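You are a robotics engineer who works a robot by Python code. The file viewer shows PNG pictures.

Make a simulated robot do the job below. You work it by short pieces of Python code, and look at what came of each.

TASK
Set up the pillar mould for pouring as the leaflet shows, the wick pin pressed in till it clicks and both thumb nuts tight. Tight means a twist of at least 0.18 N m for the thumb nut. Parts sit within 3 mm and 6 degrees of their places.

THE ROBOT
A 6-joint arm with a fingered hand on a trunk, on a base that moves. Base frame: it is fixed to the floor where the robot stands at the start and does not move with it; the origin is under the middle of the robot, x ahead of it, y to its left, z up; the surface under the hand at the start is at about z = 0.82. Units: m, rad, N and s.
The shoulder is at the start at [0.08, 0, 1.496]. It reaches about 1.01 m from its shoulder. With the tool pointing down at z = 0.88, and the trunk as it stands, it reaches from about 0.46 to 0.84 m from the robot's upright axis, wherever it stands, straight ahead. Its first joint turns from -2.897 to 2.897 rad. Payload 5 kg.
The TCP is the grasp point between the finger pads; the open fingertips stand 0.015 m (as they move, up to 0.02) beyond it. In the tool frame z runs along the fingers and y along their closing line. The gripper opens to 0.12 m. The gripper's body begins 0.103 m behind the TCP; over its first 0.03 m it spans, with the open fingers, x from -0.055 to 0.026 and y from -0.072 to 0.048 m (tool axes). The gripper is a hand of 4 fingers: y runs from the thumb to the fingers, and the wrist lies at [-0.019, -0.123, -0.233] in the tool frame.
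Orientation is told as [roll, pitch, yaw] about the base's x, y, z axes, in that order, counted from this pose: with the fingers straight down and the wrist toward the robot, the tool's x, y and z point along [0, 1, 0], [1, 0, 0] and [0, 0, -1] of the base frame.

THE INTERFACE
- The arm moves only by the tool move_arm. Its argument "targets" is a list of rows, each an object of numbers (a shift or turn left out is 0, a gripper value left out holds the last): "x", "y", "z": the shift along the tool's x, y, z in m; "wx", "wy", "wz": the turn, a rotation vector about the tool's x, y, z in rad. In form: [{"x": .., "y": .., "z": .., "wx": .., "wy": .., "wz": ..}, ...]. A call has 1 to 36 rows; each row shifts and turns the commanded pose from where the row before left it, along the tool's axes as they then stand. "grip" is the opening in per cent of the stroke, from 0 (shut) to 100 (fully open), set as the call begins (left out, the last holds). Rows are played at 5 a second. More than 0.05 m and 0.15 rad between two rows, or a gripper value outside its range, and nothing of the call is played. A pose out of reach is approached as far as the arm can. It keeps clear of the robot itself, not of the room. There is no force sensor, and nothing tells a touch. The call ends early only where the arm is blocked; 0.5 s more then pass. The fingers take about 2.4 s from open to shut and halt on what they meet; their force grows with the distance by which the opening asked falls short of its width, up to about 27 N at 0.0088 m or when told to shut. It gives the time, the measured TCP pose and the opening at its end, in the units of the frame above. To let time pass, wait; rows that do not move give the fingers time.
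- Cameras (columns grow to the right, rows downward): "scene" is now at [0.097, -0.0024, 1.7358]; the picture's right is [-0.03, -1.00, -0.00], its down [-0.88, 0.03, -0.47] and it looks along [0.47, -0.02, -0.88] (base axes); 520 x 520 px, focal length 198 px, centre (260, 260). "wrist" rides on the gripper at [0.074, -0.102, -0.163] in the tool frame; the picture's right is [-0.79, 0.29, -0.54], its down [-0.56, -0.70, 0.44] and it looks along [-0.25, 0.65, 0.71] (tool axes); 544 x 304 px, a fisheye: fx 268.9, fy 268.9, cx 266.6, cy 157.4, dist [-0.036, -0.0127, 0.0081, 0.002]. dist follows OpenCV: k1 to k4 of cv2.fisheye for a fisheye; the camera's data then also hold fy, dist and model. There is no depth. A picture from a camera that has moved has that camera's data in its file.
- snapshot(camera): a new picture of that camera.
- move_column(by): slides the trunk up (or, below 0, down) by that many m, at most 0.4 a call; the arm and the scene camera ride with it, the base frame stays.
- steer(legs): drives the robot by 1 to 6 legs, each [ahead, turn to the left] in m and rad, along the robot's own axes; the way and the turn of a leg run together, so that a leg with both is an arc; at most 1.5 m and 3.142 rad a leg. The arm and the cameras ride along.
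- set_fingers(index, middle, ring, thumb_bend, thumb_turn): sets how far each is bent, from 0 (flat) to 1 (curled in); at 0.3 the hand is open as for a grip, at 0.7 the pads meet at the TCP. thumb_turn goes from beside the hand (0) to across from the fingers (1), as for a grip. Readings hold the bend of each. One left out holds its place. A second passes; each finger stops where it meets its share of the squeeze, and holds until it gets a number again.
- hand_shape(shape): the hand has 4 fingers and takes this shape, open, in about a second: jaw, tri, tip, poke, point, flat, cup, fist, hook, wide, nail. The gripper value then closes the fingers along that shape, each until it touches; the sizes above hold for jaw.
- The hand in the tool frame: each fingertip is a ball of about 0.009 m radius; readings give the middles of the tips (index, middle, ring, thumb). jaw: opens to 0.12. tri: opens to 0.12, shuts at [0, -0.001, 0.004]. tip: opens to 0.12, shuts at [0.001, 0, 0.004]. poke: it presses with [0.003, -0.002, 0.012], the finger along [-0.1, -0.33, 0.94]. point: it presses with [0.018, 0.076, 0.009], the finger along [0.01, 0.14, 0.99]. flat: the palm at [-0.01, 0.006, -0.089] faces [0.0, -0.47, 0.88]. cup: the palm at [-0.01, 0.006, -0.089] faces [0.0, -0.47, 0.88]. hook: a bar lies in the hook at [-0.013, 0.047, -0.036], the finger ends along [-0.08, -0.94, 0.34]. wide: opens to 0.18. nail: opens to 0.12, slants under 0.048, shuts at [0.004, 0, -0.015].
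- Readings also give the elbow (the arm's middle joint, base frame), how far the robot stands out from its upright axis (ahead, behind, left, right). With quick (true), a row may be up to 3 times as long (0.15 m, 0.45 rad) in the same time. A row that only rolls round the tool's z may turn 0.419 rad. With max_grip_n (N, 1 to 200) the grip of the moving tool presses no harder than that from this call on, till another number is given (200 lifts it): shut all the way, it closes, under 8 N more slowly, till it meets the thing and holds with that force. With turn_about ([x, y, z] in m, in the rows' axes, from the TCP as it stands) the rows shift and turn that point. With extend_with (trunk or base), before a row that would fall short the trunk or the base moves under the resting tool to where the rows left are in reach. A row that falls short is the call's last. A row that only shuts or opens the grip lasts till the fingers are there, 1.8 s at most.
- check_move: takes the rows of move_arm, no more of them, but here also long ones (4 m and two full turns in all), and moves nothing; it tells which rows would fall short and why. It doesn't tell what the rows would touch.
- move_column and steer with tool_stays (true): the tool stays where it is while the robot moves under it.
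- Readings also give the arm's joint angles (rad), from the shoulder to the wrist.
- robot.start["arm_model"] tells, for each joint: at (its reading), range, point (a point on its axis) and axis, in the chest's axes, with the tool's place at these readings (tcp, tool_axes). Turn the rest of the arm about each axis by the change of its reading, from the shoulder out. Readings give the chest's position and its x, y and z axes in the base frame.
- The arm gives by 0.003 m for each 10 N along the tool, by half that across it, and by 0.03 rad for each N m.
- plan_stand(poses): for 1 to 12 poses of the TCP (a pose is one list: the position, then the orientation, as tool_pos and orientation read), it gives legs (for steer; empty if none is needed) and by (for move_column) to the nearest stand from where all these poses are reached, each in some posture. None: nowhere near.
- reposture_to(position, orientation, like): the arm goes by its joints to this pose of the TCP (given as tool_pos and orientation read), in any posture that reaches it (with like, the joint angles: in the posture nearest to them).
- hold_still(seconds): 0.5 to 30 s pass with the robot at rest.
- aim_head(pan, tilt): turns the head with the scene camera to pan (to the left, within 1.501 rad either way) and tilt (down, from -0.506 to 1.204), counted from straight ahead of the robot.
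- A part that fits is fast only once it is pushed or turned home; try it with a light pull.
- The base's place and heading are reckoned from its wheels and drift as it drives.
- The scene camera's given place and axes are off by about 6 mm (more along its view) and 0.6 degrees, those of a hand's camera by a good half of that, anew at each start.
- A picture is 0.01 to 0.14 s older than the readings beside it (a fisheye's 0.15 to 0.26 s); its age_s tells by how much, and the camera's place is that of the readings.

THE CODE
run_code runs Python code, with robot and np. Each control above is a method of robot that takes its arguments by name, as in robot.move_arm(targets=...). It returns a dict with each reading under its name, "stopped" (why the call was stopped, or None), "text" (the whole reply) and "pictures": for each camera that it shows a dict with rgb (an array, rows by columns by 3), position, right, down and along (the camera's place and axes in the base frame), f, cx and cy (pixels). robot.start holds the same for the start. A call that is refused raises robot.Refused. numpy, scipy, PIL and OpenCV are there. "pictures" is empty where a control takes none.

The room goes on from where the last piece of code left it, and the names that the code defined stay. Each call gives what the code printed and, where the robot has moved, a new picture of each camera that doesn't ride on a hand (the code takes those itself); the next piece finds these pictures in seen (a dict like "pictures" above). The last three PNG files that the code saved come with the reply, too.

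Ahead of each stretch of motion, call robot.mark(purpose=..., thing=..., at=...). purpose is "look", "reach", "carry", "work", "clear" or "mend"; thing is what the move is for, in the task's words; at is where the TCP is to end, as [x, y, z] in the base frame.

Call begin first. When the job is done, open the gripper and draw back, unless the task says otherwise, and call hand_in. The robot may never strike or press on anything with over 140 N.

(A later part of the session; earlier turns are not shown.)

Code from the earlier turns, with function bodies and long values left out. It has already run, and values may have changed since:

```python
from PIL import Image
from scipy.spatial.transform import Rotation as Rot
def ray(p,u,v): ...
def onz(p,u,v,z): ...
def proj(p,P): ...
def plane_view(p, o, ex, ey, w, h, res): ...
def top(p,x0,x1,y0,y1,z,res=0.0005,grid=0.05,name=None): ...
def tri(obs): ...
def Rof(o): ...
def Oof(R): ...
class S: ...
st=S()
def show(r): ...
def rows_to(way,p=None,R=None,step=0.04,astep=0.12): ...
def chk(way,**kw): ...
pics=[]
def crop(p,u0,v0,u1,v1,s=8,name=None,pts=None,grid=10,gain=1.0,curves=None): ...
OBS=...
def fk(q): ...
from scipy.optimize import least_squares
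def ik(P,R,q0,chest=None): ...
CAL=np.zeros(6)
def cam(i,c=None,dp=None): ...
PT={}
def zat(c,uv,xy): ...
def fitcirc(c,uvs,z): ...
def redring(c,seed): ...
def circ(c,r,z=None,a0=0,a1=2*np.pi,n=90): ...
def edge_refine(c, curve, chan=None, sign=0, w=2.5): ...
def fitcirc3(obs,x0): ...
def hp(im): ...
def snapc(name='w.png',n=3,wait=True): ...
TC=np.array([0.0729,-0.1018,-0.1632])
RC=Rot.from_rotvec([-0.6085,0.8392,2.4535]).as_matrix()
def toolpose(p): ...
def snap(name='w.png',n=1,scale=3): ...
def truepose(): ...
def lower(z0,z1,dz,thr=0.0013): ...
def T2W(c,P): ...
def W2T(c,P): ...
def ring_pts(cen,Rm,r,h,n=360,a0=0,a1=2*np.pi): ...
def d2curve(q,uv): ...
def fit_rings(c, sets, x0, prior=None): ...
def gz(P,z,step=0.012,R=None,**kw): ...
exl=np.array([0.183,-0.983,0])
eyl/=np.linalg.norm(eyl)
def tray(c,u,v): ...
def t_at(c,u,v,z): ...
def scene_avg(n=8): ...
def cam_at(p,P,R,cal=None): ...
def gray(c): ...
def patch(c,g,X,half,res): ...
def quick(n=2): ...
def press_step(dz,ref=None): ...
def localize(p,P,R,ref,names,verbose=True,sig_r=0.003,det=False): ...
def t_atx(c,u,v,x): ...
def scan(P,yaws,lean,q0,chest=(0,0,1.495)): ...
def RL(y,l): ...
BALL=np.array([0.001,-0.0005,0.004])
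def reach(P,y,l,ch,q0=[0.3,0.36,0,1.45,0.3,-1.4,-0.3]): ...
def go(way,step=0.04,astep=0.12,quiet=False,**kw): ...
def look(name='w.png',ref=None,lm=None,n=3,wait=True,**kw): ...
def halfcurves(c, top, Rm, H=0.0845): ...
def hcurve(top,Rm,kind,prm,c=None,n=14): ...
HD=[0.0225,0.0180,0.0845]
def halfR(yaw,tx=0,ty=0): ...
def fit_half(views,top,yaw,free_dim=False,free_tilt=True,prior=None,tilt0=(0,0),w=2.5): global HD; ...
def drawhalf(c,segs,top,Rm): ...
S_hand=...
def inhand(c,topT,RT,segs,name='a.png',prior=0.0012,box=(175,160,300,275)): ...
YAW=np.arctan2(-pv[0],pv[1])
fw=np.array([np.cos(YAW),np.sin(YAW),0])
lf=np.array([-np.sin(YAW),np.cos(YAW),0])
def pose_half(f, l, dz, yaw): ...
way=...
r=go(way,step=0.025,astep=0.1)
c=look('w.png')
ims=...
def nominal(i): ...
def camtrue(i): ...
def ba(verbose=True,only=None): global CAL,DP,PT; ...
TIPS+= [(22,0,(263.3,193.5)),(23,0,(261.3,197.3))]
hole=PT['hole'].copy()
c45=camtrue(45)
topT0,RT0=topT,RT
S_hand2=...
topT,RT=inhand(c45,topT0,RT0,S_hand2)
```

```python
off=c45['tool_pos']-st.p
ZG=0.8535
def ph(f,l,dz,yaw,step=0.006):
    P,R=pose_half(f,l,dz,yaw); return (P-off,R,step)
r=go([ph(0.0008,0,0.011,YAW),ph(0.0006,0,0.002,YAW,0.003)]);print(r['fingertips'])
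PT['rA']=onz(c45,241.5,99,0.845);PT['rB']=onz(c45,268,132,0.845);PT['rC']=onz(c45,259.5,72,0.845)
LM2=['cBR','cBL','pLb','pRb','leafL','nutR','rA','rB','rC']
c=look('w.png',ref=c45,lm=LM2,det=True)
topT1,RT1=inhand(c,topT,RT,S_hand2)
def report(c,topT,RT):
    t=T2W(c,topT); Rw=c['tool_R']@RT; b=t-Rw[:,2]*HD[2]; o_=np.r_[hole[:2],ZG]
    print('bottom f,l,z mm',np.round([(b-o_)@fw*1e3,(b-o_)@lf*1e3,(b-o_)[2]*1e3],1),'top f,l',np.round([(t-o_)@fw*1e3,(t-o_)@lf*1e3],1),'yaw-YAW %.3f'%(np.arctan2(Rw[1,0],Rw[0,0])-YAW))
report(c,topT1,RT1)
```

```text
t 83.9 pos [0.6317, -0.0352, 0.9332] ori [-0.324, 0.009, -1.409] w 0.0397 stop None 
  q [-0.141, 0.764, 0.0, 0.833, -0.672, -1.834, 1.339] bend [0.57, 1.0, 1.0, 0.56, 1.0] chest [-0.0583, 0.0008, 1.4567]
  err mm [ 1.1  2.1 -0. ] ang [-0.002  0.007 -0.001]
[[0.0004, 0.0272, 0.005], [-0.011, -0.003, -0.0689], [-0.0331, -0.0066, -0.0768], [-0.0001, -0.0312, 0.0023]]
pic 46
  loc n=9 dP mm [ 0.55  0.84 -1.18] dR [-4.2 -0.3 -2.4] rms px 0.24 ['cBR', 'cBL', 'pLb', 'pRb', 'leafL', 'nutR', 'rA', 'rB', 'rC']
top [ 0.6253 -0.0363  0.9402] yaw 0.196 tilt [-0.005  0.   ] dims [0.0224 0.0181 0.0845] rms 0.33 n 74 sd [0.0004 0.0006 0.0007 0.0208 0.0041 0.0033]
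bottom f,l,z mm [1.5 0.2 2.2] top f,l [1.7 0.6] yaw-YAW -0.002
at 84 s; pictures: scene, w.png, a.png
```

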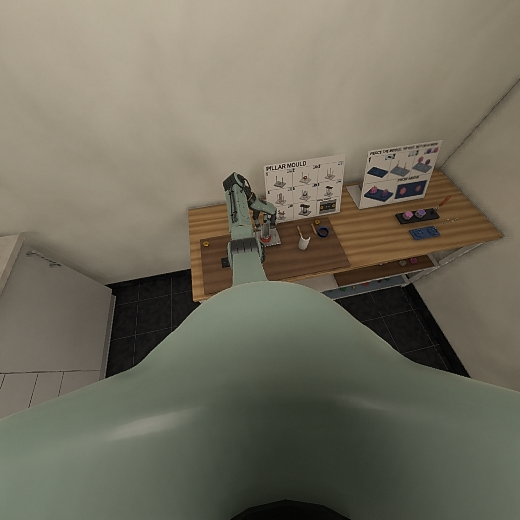

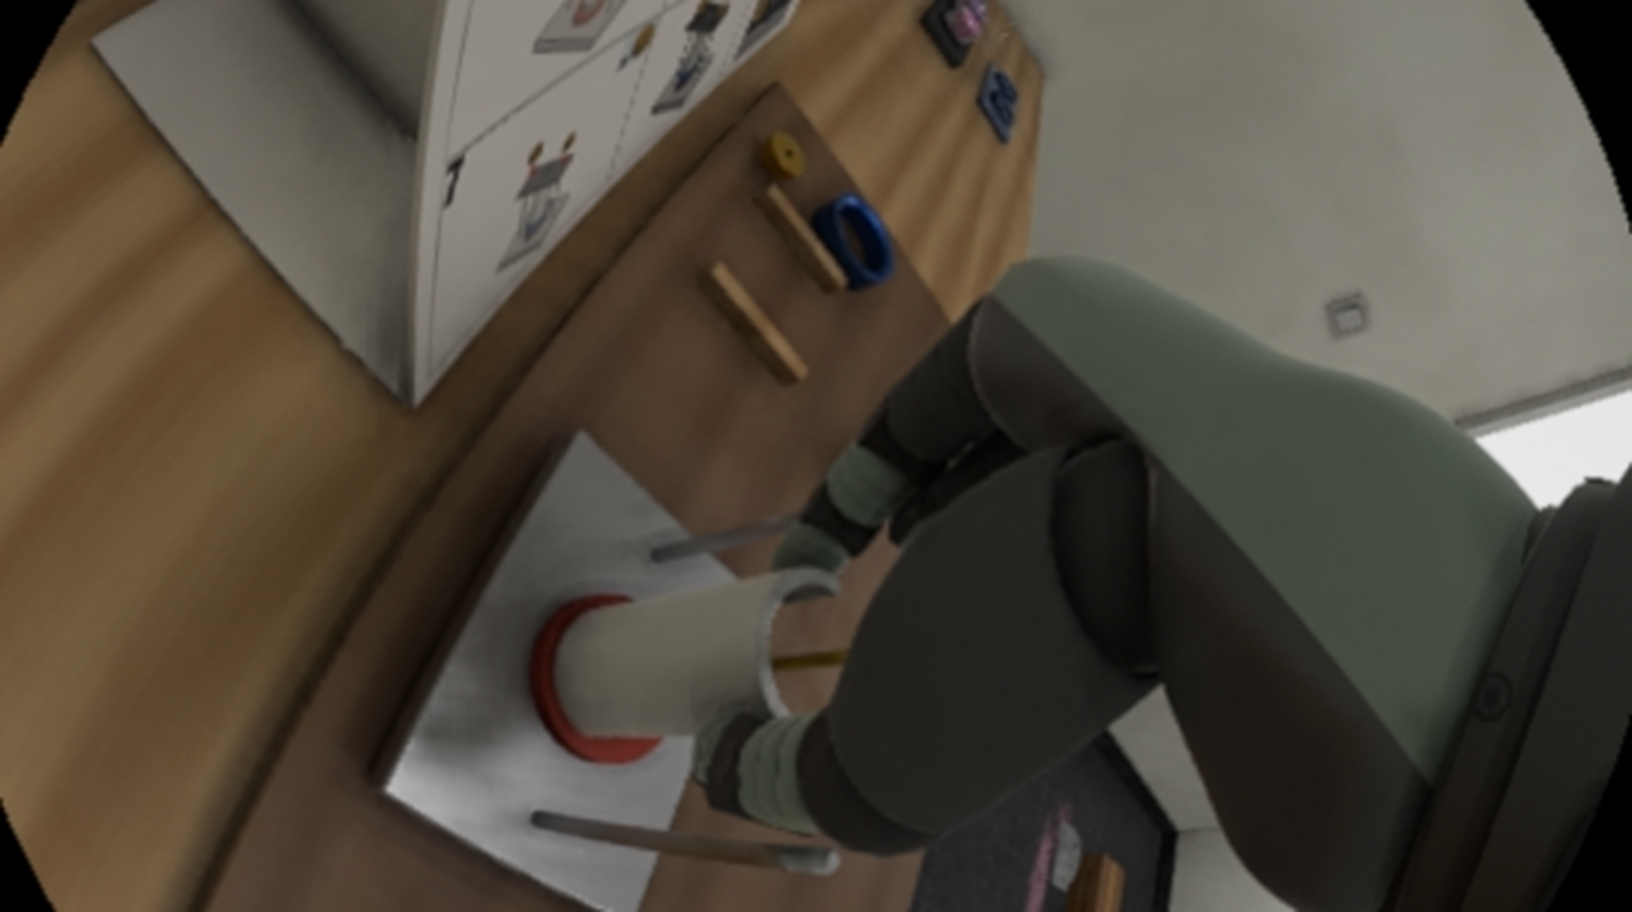

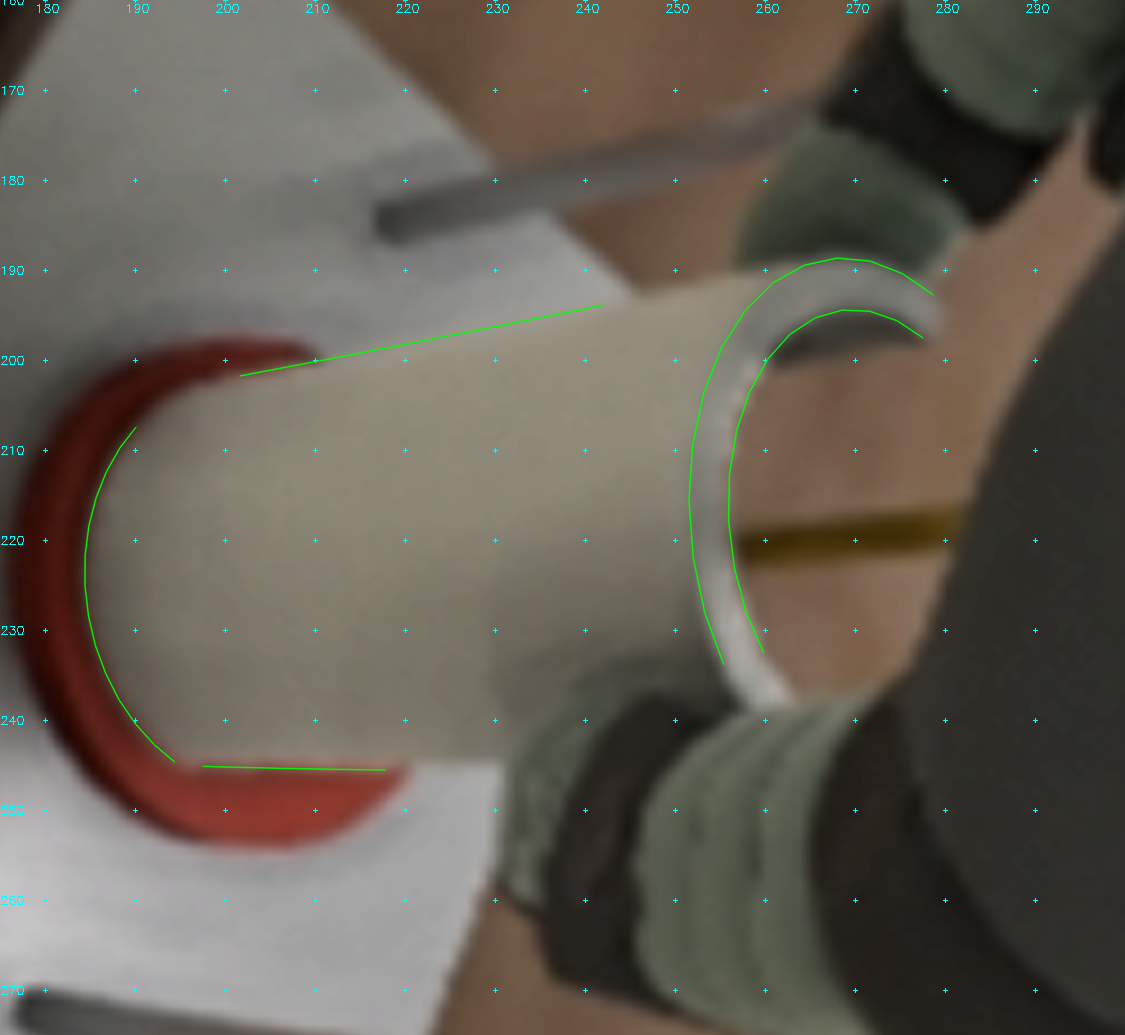

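```python
c46=c
r=go([(st.p-0.0012*fw+[0,0,-0.001],None),(st.p-0.0012*fw+[0,0,-0.0028],None)],quiet=True)
c=look(None,ref=c46,lm=LM2)
topT1,RT1=inhand(c,topT,RT,S_hand2,name=None); report(c,topT1,RT1)
robot.mark(purpose='clear',thing='half shell',at=list(st.p+[0.015,0,0.05]))
r=robot.move_arm(targets=[{}],grip=43,max_grip_n=200); st.r=r; show(r); print(r['fingertips'])
c=look('w.png',ref=c46,lm=LM2)
topT1,RT1=inhand(c,topT,RT,S_hand2); report(c,topT1,RT1)
```

```text
pic 47
  loc n=9 dP mm [1.66 1.47 0.73] dR [-3.1 -1.8 -3.3] rms px 0.27 
top [ 0.625  -0.0363  0.9403] yaw 0.211 tilt [ 0.001 -0.009] dims [0.0224 0.0181 0.0845] rms 0.33 n 75 sd [0.0005 0.0006 0.0008 0.0224 0.0044 0.0035]
bottom f,l,z mm [2.2 0.6 2.4] top f,l [1.4 0.7] yaw-YAW 0.013
t 87.3 pos [0.6308, -0.0344, 0.9297] ori [-0.32, 0.007, -1.409] w 0.0516 stop None 
  q [-0.143, 0.768, 0.0, 0.819, -0.67, -1.827, 1.346] bend [0.53, 0.95, 0.96, 0.53, 1.0] chest [-0.0573, -0.0001, 1.4577]
[[0.0, 0.0344, 0.0046], [-0.0128, -0.005, -0.0589], [-0.0327, -0.0077, -0.0669], [0.0003, -0.0358, 0.0031]]
pic 48
  loc n=9 dP mm [2.5  2.05 0.38] dR [-3.1 -0.3 -2.7] rms px 0.25 
top [ 0.6263 -0.0343  0.9398] yaw 0.211 tilt [-0.033  0.013] dims [0.0224 0.0181 0.0845] rms 0.48 n 64 sd [0.0006 0.0009 0.001  0.0248 0.0058 0.0043]
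bottom f,l,z mm [ 1.4 -0.2  1.8] top f,l [3.1 2.4] yaw-YAW 0.012
at 88 s; pictures: scene, w.png, a.png
```

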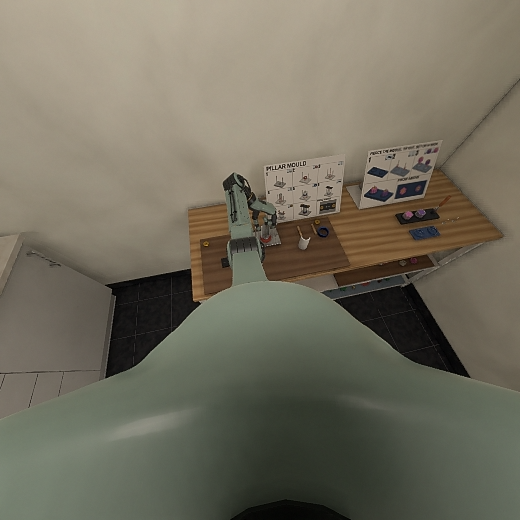

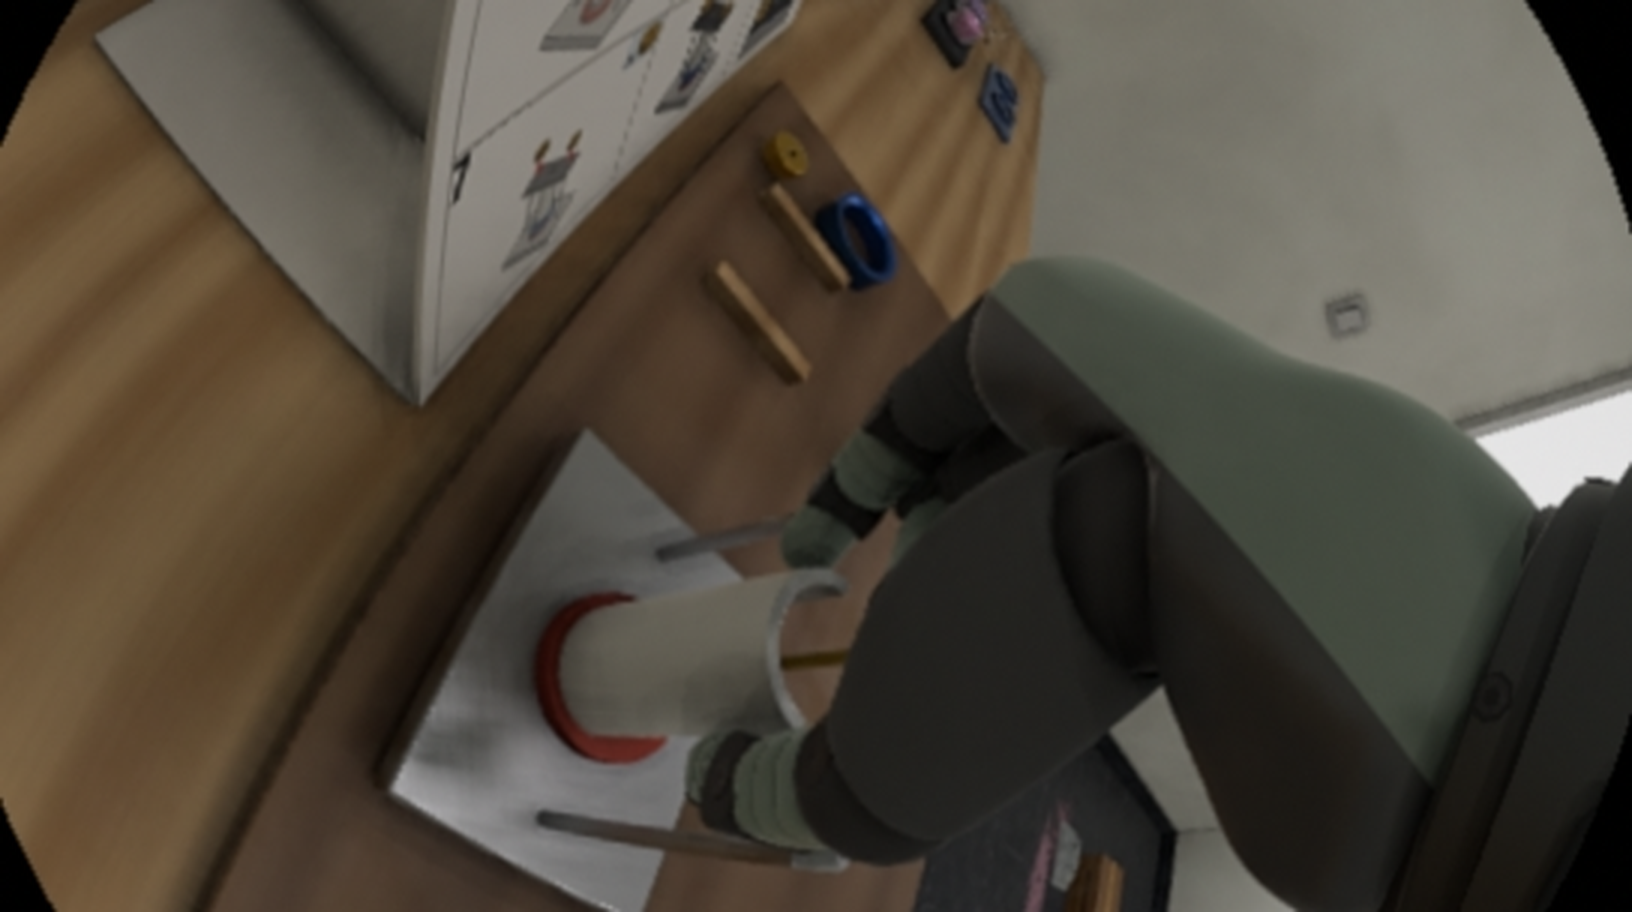

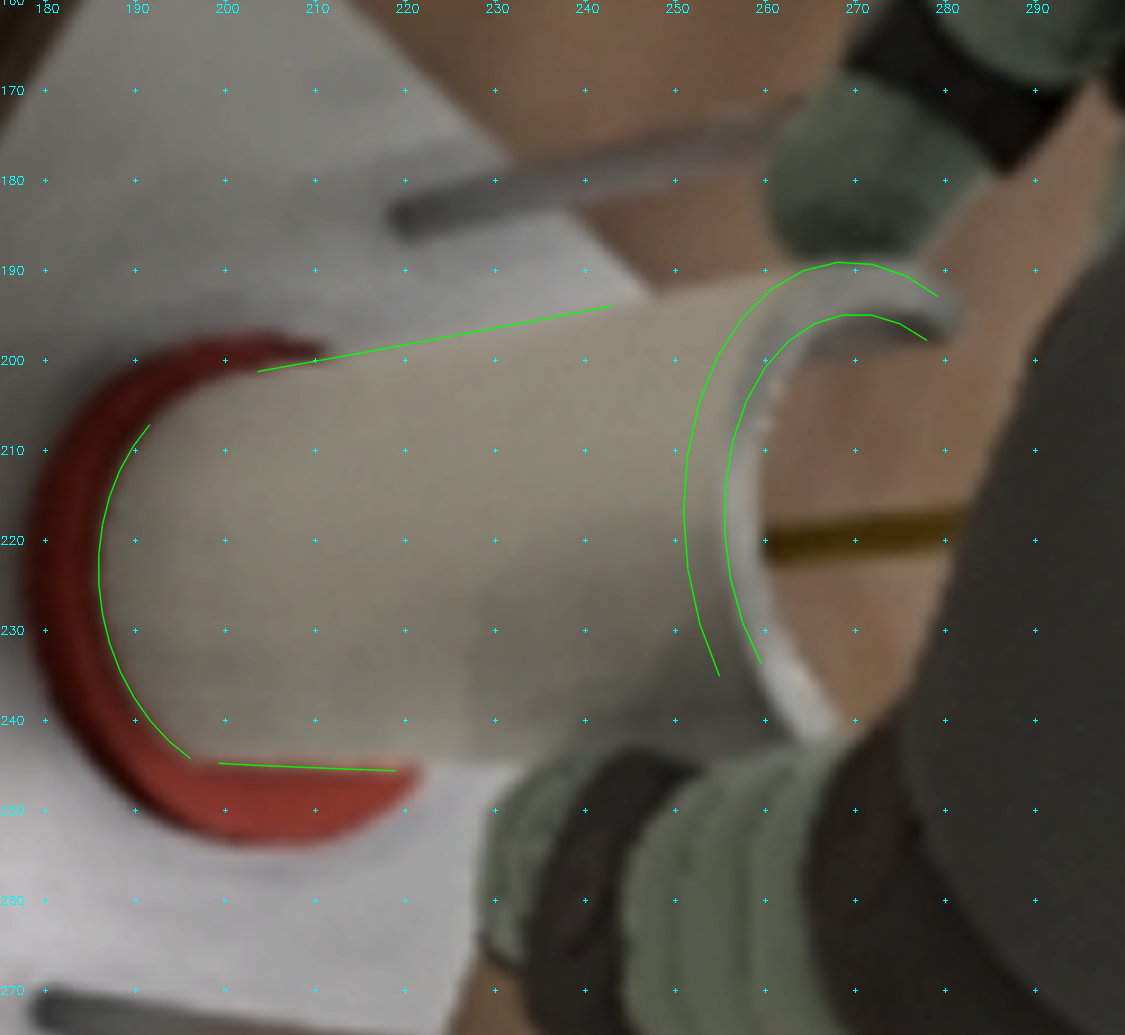

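```python
c48=c
tB,RB=fit_half([(c48,S_hand2)],np.r_[hole[:2],0.9403]+0.001*fw,YAW,free_tilt=False,prior=0.003)
report(c48,W2T(c48,tB),c48['tool_R'].T@RB)
crop(c48,170,160,300,275,9,'a.png',gain=1.4,curves=drawhalf(c48,S_hand2,tB,RB)+[circ(hole,0.0282,0.8555),circ(hole,0.0282,0.847)]);
# second half: fit from earlier pictures
S1=[('arc',('o',0,-85,85)),('arc',('i',0,-85,85)),('arc',('o',1,-50,50))]
h1=(PT['h1L']+PT['h1R'])/2; s1=PT['h1L']-PT['h1R']; yb=np.arctan2(s1[1],s1[0])+np.pi/2; print(h1,yb)
C2,C6=cam(2,CAL,DP[2]),cam(6,CAL,DP[6])
top1,Rm1=fit_half([(C2,S1),(C6,S1)],h1,yb,free_tilt=False)
top1[2],yb
```

```text
top [ 0.6256 -0.0356  0.9416] yaw 0.164 tilt [-0. -0.] dims [0.0224 0.0181 0.0845] rms 0.46 n 75 sd [0.0003 0.0004 0.0005 0.0177 0.     0.    ]
bottom f,l,z mm [2.2 1.3 3.6] top f,l [2.2 1.3] yaw-YAW -0.034
[ 0.57849119 -0.22652015  0.91800743] 2.9114242337430687
top [ 0.5787 -0.2268  0.9179] yaw 2.777 tilt [ 0. -0.] dims [0.0224 0.0181 0.0845] rms 0.28 n 89 sd [2.000e-04 1.000e-04 3.000e-04 1.077e-01 0.000e+00 0.000e+00]
at 88 s; pictures: a.png
```

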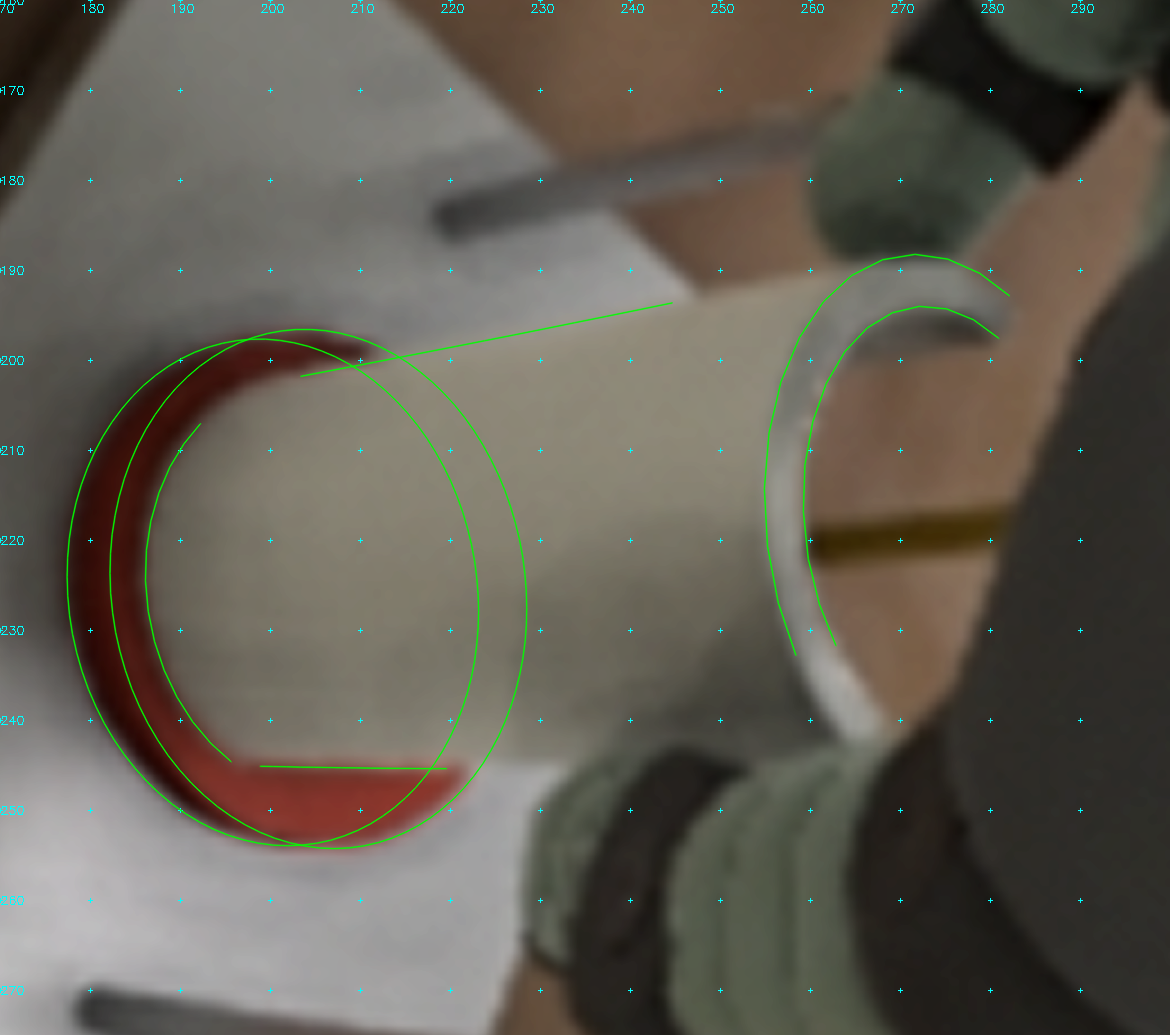

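```python
ZG=0.8555
y1=yb+np.pi/2-2*np.pi; bk=np.array([np.cos(yb),np.sin(yb),0]); R1=RL(y1,0.35); print(y1,R1[:,0])
Pg=np.r_[top1[:2],0.906]+0.007*bk-R1@BALL; print(Pg)
off=np.array([0.0003,0.0006,-0.0012])
r=go([(st.p+0.006*fw+[0,0,0.022],None,0.011),(st.p+0.008*fw+[0,0,0.06],RL(-1.4,-0.1),0.02)],quiet=True)
robot.mark(purpose='reach',thing='half shell',at=list(Pg))
r=go([([0.605,-0.14,0.99],RL(-1.6,0.15)),(Pg+[0,0,0.032]-off,R1)],grip=52)
c=look('w.png')
crop(c,150,130,320,304,6,'a.png',gain=1.4,pts=list(PT.values()),curves=[circ(top1,0.0224),circ(top1,0.0224,0.8334)]);
```

```text
-1.800964746641621 [ 0.91459956 -0.2143099   0.34289781]
[ 0.56954452 -0.22515117  0.90941459]
t 90.9 pos [0.5714, -0.2233, 0.9401] ori [0.347, 0.007, -1.796] w 0.0616 stop None 
  q [0.171, 0.295, 0.0, 1.611, -0.66, -1.595, 1.621] bend [0.49, 0.93, 0.95, 0.5, 1.0] chest [-0.0578, 0.0007, 1.4564]
  err mm [ 2.2  2.5 -2.5] ang [0.007 0.001 0.005]
pic 49
at 91 s; pictures: scene, w.png, a.png
```

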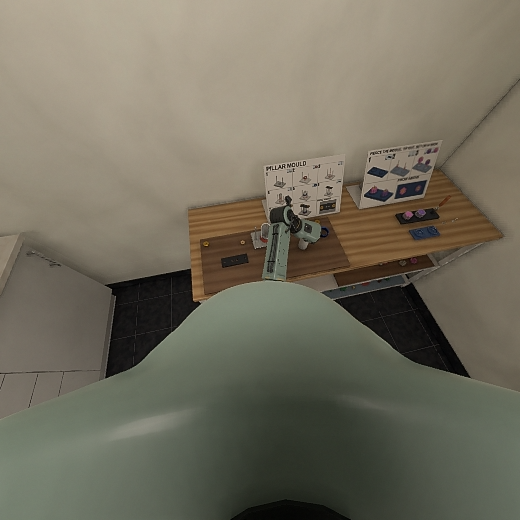

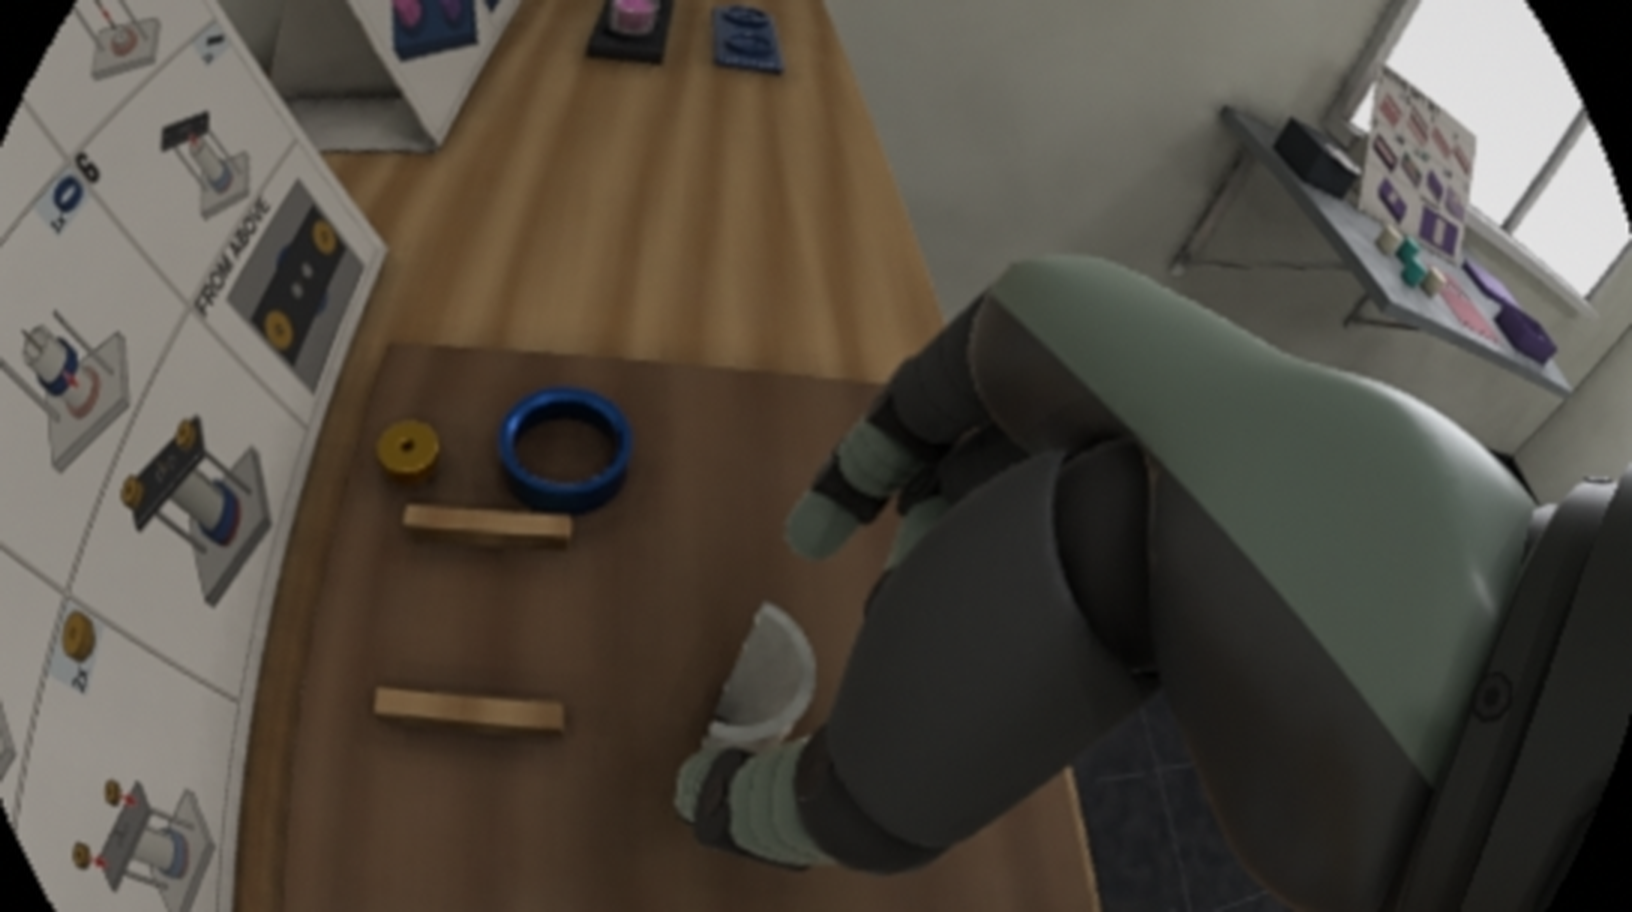

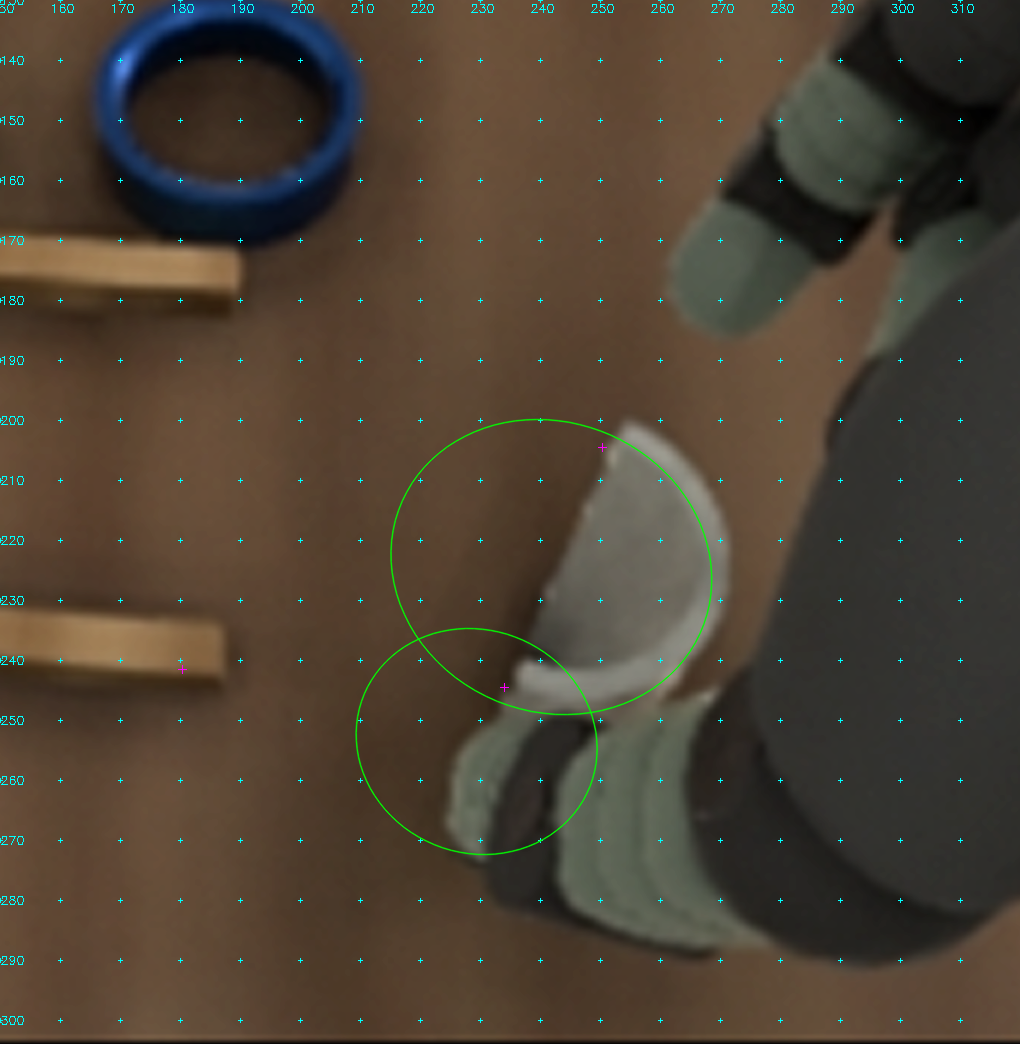

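```python
crop(c,115,120,275,255,8,'a.png',gain=1.6,grid=5)
crop(cam(2),100,110,210,215,10,'b.png',gain=1.6,grid=5)
Al=PT['leafL']
im=np.clip(plane_view(c,Al-eyl*0.21+exl*0.135,exl,eyl,0.30,0.21,0.00022)*1.5,0,255).astype(np.uint8); Image.fromarray(im).save('c.png')
```

```text
at 91 s; pictures: a.png, b.png, c.png
```

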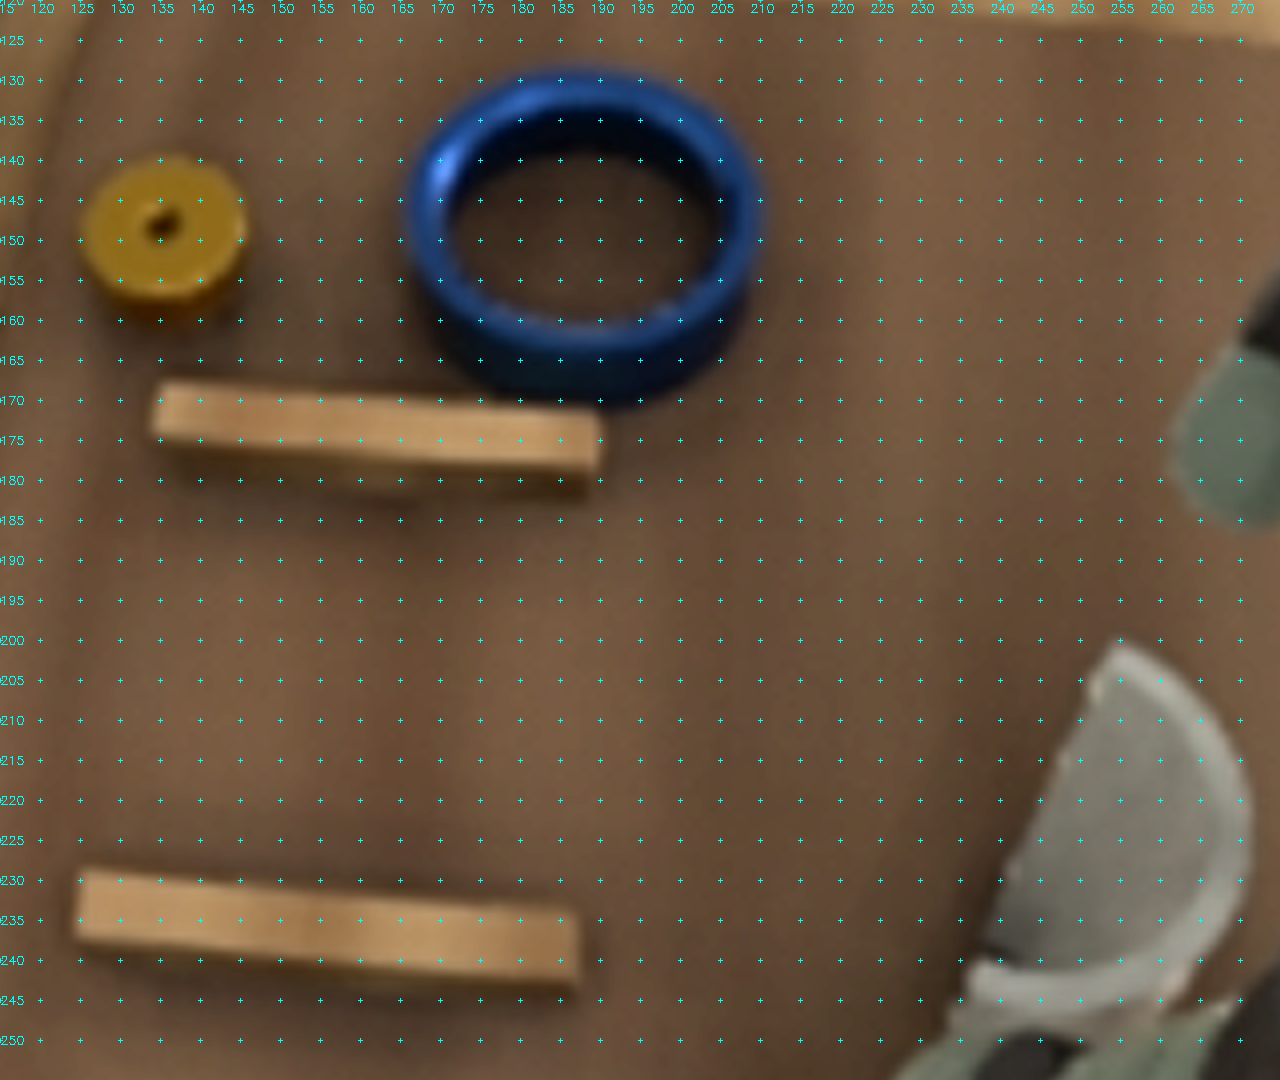

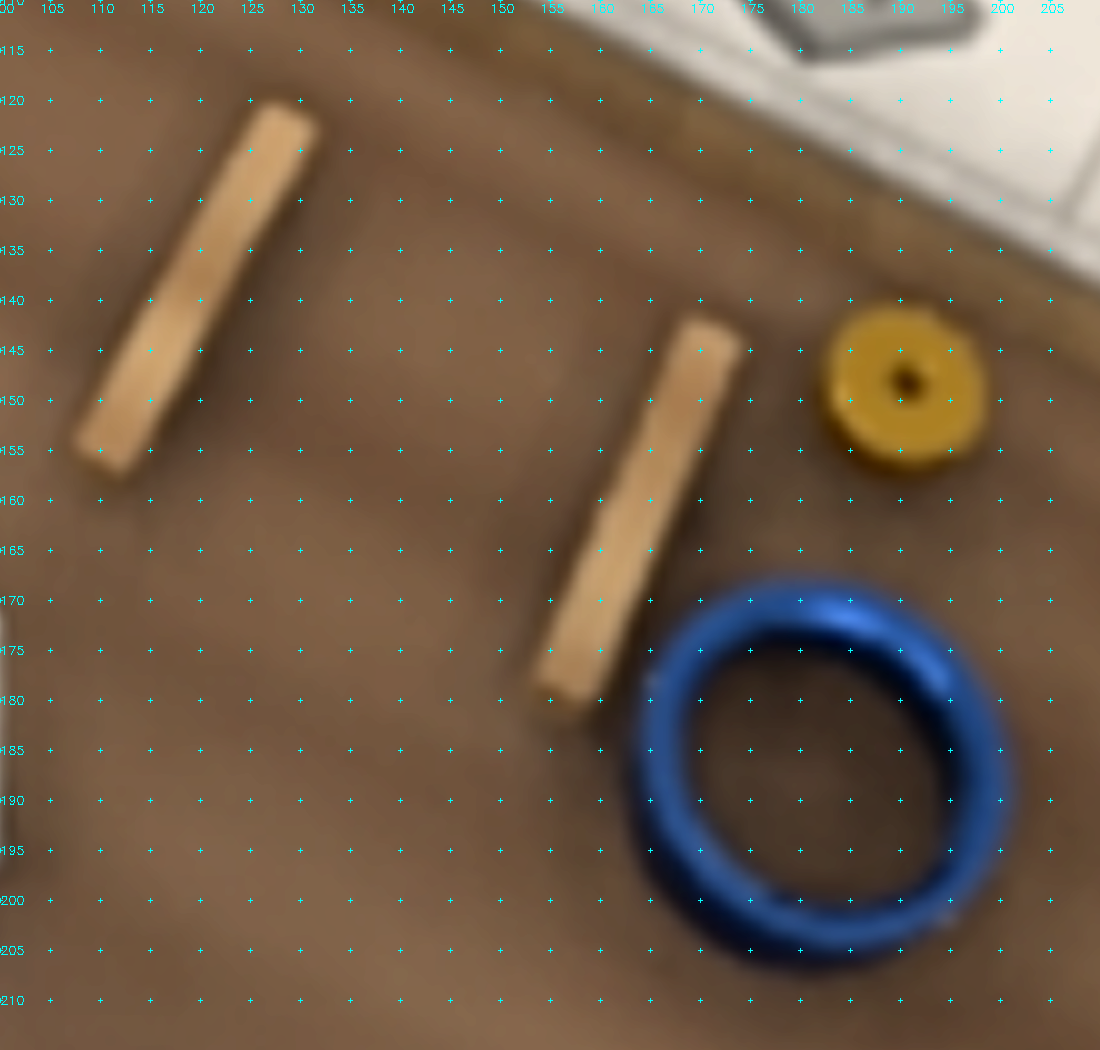

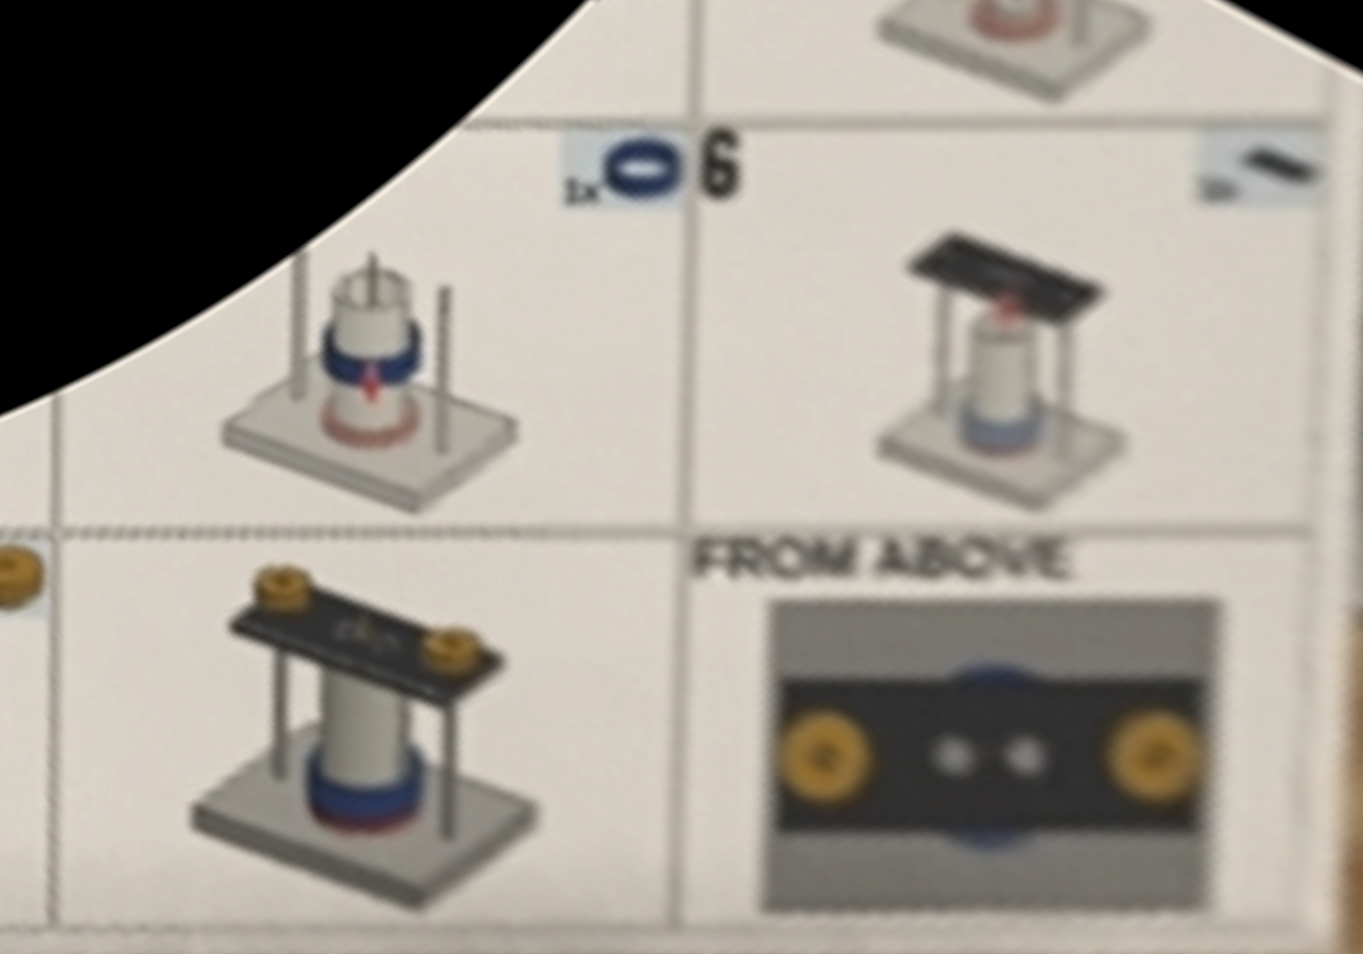

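```python
OBS['rAb']={2:(129.25,121.0),49:(124.7,232.75),6:(229.2,63.0)};OBS['rAf']={2:(109.9,156.05),49:(187.3,238.4)}
OBS['rBb']={2:(171.45,142.5),49:(134.4,170.9),6:(280.5,93.5)};OBS['rBf']={2:(156.25,179.4),49:(190.0,175.15)}
OBS['nutR'][49]=(135.3,148.2);OBS['h1R'][49]=(253.5,201.8);OBS['h1L'][49]=(236.0,242.6)
ba(only=49); c49=camtrue(49)
S2=[('arc',('o',0,-85,40)),('arc',('i',0,-85,85))]
h1=(PT['h1L']+PT['h1R'])/2; s1=PT['h1L']-PT['h1R']; yb=np.arctan2(s1[1],s1[0])+np.pi/2; print(h1,yb)
top1,_=fit_half([(camtrue(2),S1),(camtrue(6),S1),(c49,[('arc',('o',0,-30,85)),('arc',('i',0,-85,85))])],h1,yb,free_tilt=False)
print(st.r['tool_pos'],st.r['orientation'],st.p,Oof(st.R),c49['tool_pos'],Oof(c49['tool_R']))
crop(c49,215,180,290,270,10,'a.png',gain=1.6,grid=5,curves=drawhalf(c49,S2,top1,halfR(yb)),pts=[PT['h1L'],PT['h1R']]);
```

```text
CAL [ 1.8  -1.57  3.42 -5.28  5.83 -6.5 ] cost 42.3
h1L [ 0.5833 -0.2067  0.9181] {49: [0.1, -0.2]}
h1R [ 0.5732 -0.2461  0.9187] {49: [-0.0, 0.0]}
nutR [ 0.7217 -0.324   0.8491] {49: [-0.1, 0.0]}
rAb [ 0.6967 -0.2146  0.8457] {49: [-0.1, 0.1]}
rAf [ 0.628  -0.2272  0.8448] {49: [-0.1, -0.1]}
rBb [ 0.711  -0.2927  0.8462] {49: [0.0, 0.2]}
rBf [ 0.6424 -0.3061  0.8451] {49: [0.1, 0.1]}
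true-cmd mm [ 1.4   1.51 -1.58] [ 3.8 -0.1  2.6]
[ 0.57826823 -0.22638679  0.91839011] 2.8922112045667525
top [ 0.5782 -0.2268  0.9186] yaw 2.794 tilt [-0. -0.] dims [0.0224 0.0181 0.0845] rms 0.32 n 116 sd [0.0001 0.0001 0.0001 0.0999 0.     0.    ]
[0.5713, -0.2233, 0.9402] [0.347, 0.005, -1.796] [ 0.56924452 -0.22575117  0.94261459] [ 0.35        0.         -1.80096475] [ 0.57064585 -0.22423795  0.94102992] [ 0.34925269  0.0037378  -1.7983272 ]
at 91 s; pictures: a.png
```

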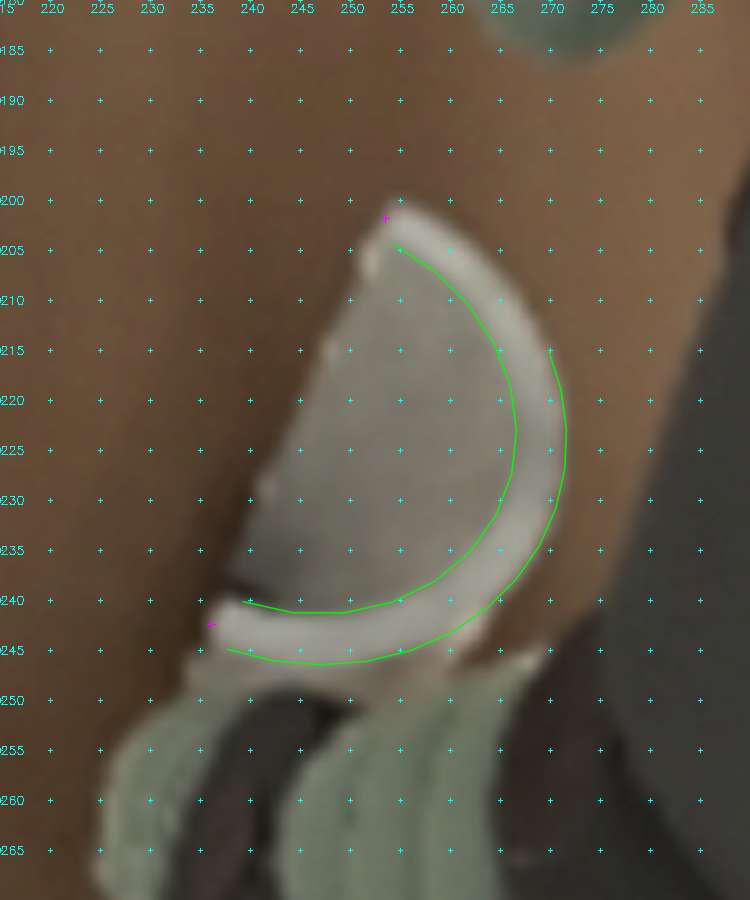

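```python
st.p,st.R=c49['tool_pos'].copy(),c49['tool_R'].copy()
y1=yb+np.pi/2-2*np.pi; bk=np.array([np.cos(yb),np.sin(yb),0]); R1=RL(y1,0.35)
Pg=np.r_[top1[:2],0.9065]+0.0068*bk-R1@np.array([0.0003,-0.0015,0.004])
r=go([(Pg+[0,0,0.016],R1,0.016),(Pg,R1,0.008)])
LM3=['nutR','rAb','rAf','rBb','rBf']
c50=look(None,ref=c49,lm=LM3,det=True)
Rm1=halfR(yb); topT0,RT0=W2T(c50,top1),c50['tool_R'].T@Rm1
print('seam in tool',topT0, 'ball behind seam',(T2W(c50,[0.0003,0,0.004])-top1)@bk)
S3=[('arc',('o',0,-20,85)),('arc',('i',0,-60,85)),('line',('i',90,0.1,0.6))]
a=crop(c50,215,170,305,275,7,gain=1.6,grid=5,curves=drawhalf(c50,S3,top1,Rm1))
r=robot.move_arm(targets=[{}],grip=0,max_grip_n=6); st.r=r; show(r); print(r['fingertips'])
robot.mark(purpose='carry',thing='half shell',at=[0.615,-0.039,0.932])
r=go([(st.p+[0,0,0.008],None,0.004),(st.p+[0,0,0.036],None,0.014)]);print(r['fingertips'])
c=look('w.png')
b=crop(c,215,170,305,275,7,gain=1.6,grid=5,curves=drawhalf(c,S3,T2W(c,topT0),c['tool_R']@RT0))
Image.fromarray(np.hstack([a,b])).save('a.png')
```

```text
t 92.5 pos [0.5693, -0.2258, 0.9101] ori [0.347, -0.001, -1.822] w 0.0616 stop None 
  q [0.171, 0.288, 0.0, 1.529, -0.674, -1.538, 1.695] bend [0.49, 0.93, 0.95, 0.5, 1.0] chest [-0.058, 0.0004, 1.4564]
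  err mm [-0.3  0.3 -0.1] ang [-0.     0.003 -0.002]
pic 50
  loc n=5 dP mm [ 0.02 -1.9   0.46] dR [-0.9 -0.  -2.1] rms px 0.15 ['nutR', 'rAb', 'rAf', 'rBb', 'rBf']
seam in tool [ 0.01021148 -0.00334119 -0.00475907] ball behind seam 0.0063110144506919345
t 94.5 pos [0.5692, -0.2258, 0.91] ori [0.345, -0.001, -1.822] w 0.041 stop None 
  q [0.171, 0.286, 0.0, 1.529, -0.674, -1.538, 1.695] bend [0.58, 0.95, 0.97, 0.55, 1.0] chest [-0.058, 0.0004, 1.4564]
[[0.0002, 0.0275, 0.0045], [-0.0109, -0.0039, -0.0593], [-0.0322, -0.0084, -0.0685], [0.0003, -0.0309, 0.0031]]
t 95.7 pos [0.5684, -0.2257, 0.946] ori [0.347, -0.001, -1.822] w 0.0376 stop None 
  q [0.171, 0.3, 0.0, 1.616, -0.674, -1.616, 1.632] bend [0.57, 1.0, 1.0, 0.57, 1.0] chest [-0.0582, 0.0004, 1.4564]
  err mm [-1.2  0.4 -0.2] ang [-0.     0.003 -0.002]
[[0.0001, 0.0271, 0.0054], [-0.011, -0.0034, -0.0689], [-0.033, -0.0059, -0.0785], [-0.0005, -0.0297, 0.0028]]
pic 51
at 96 s; pictures: scene, w.png, a.png
```

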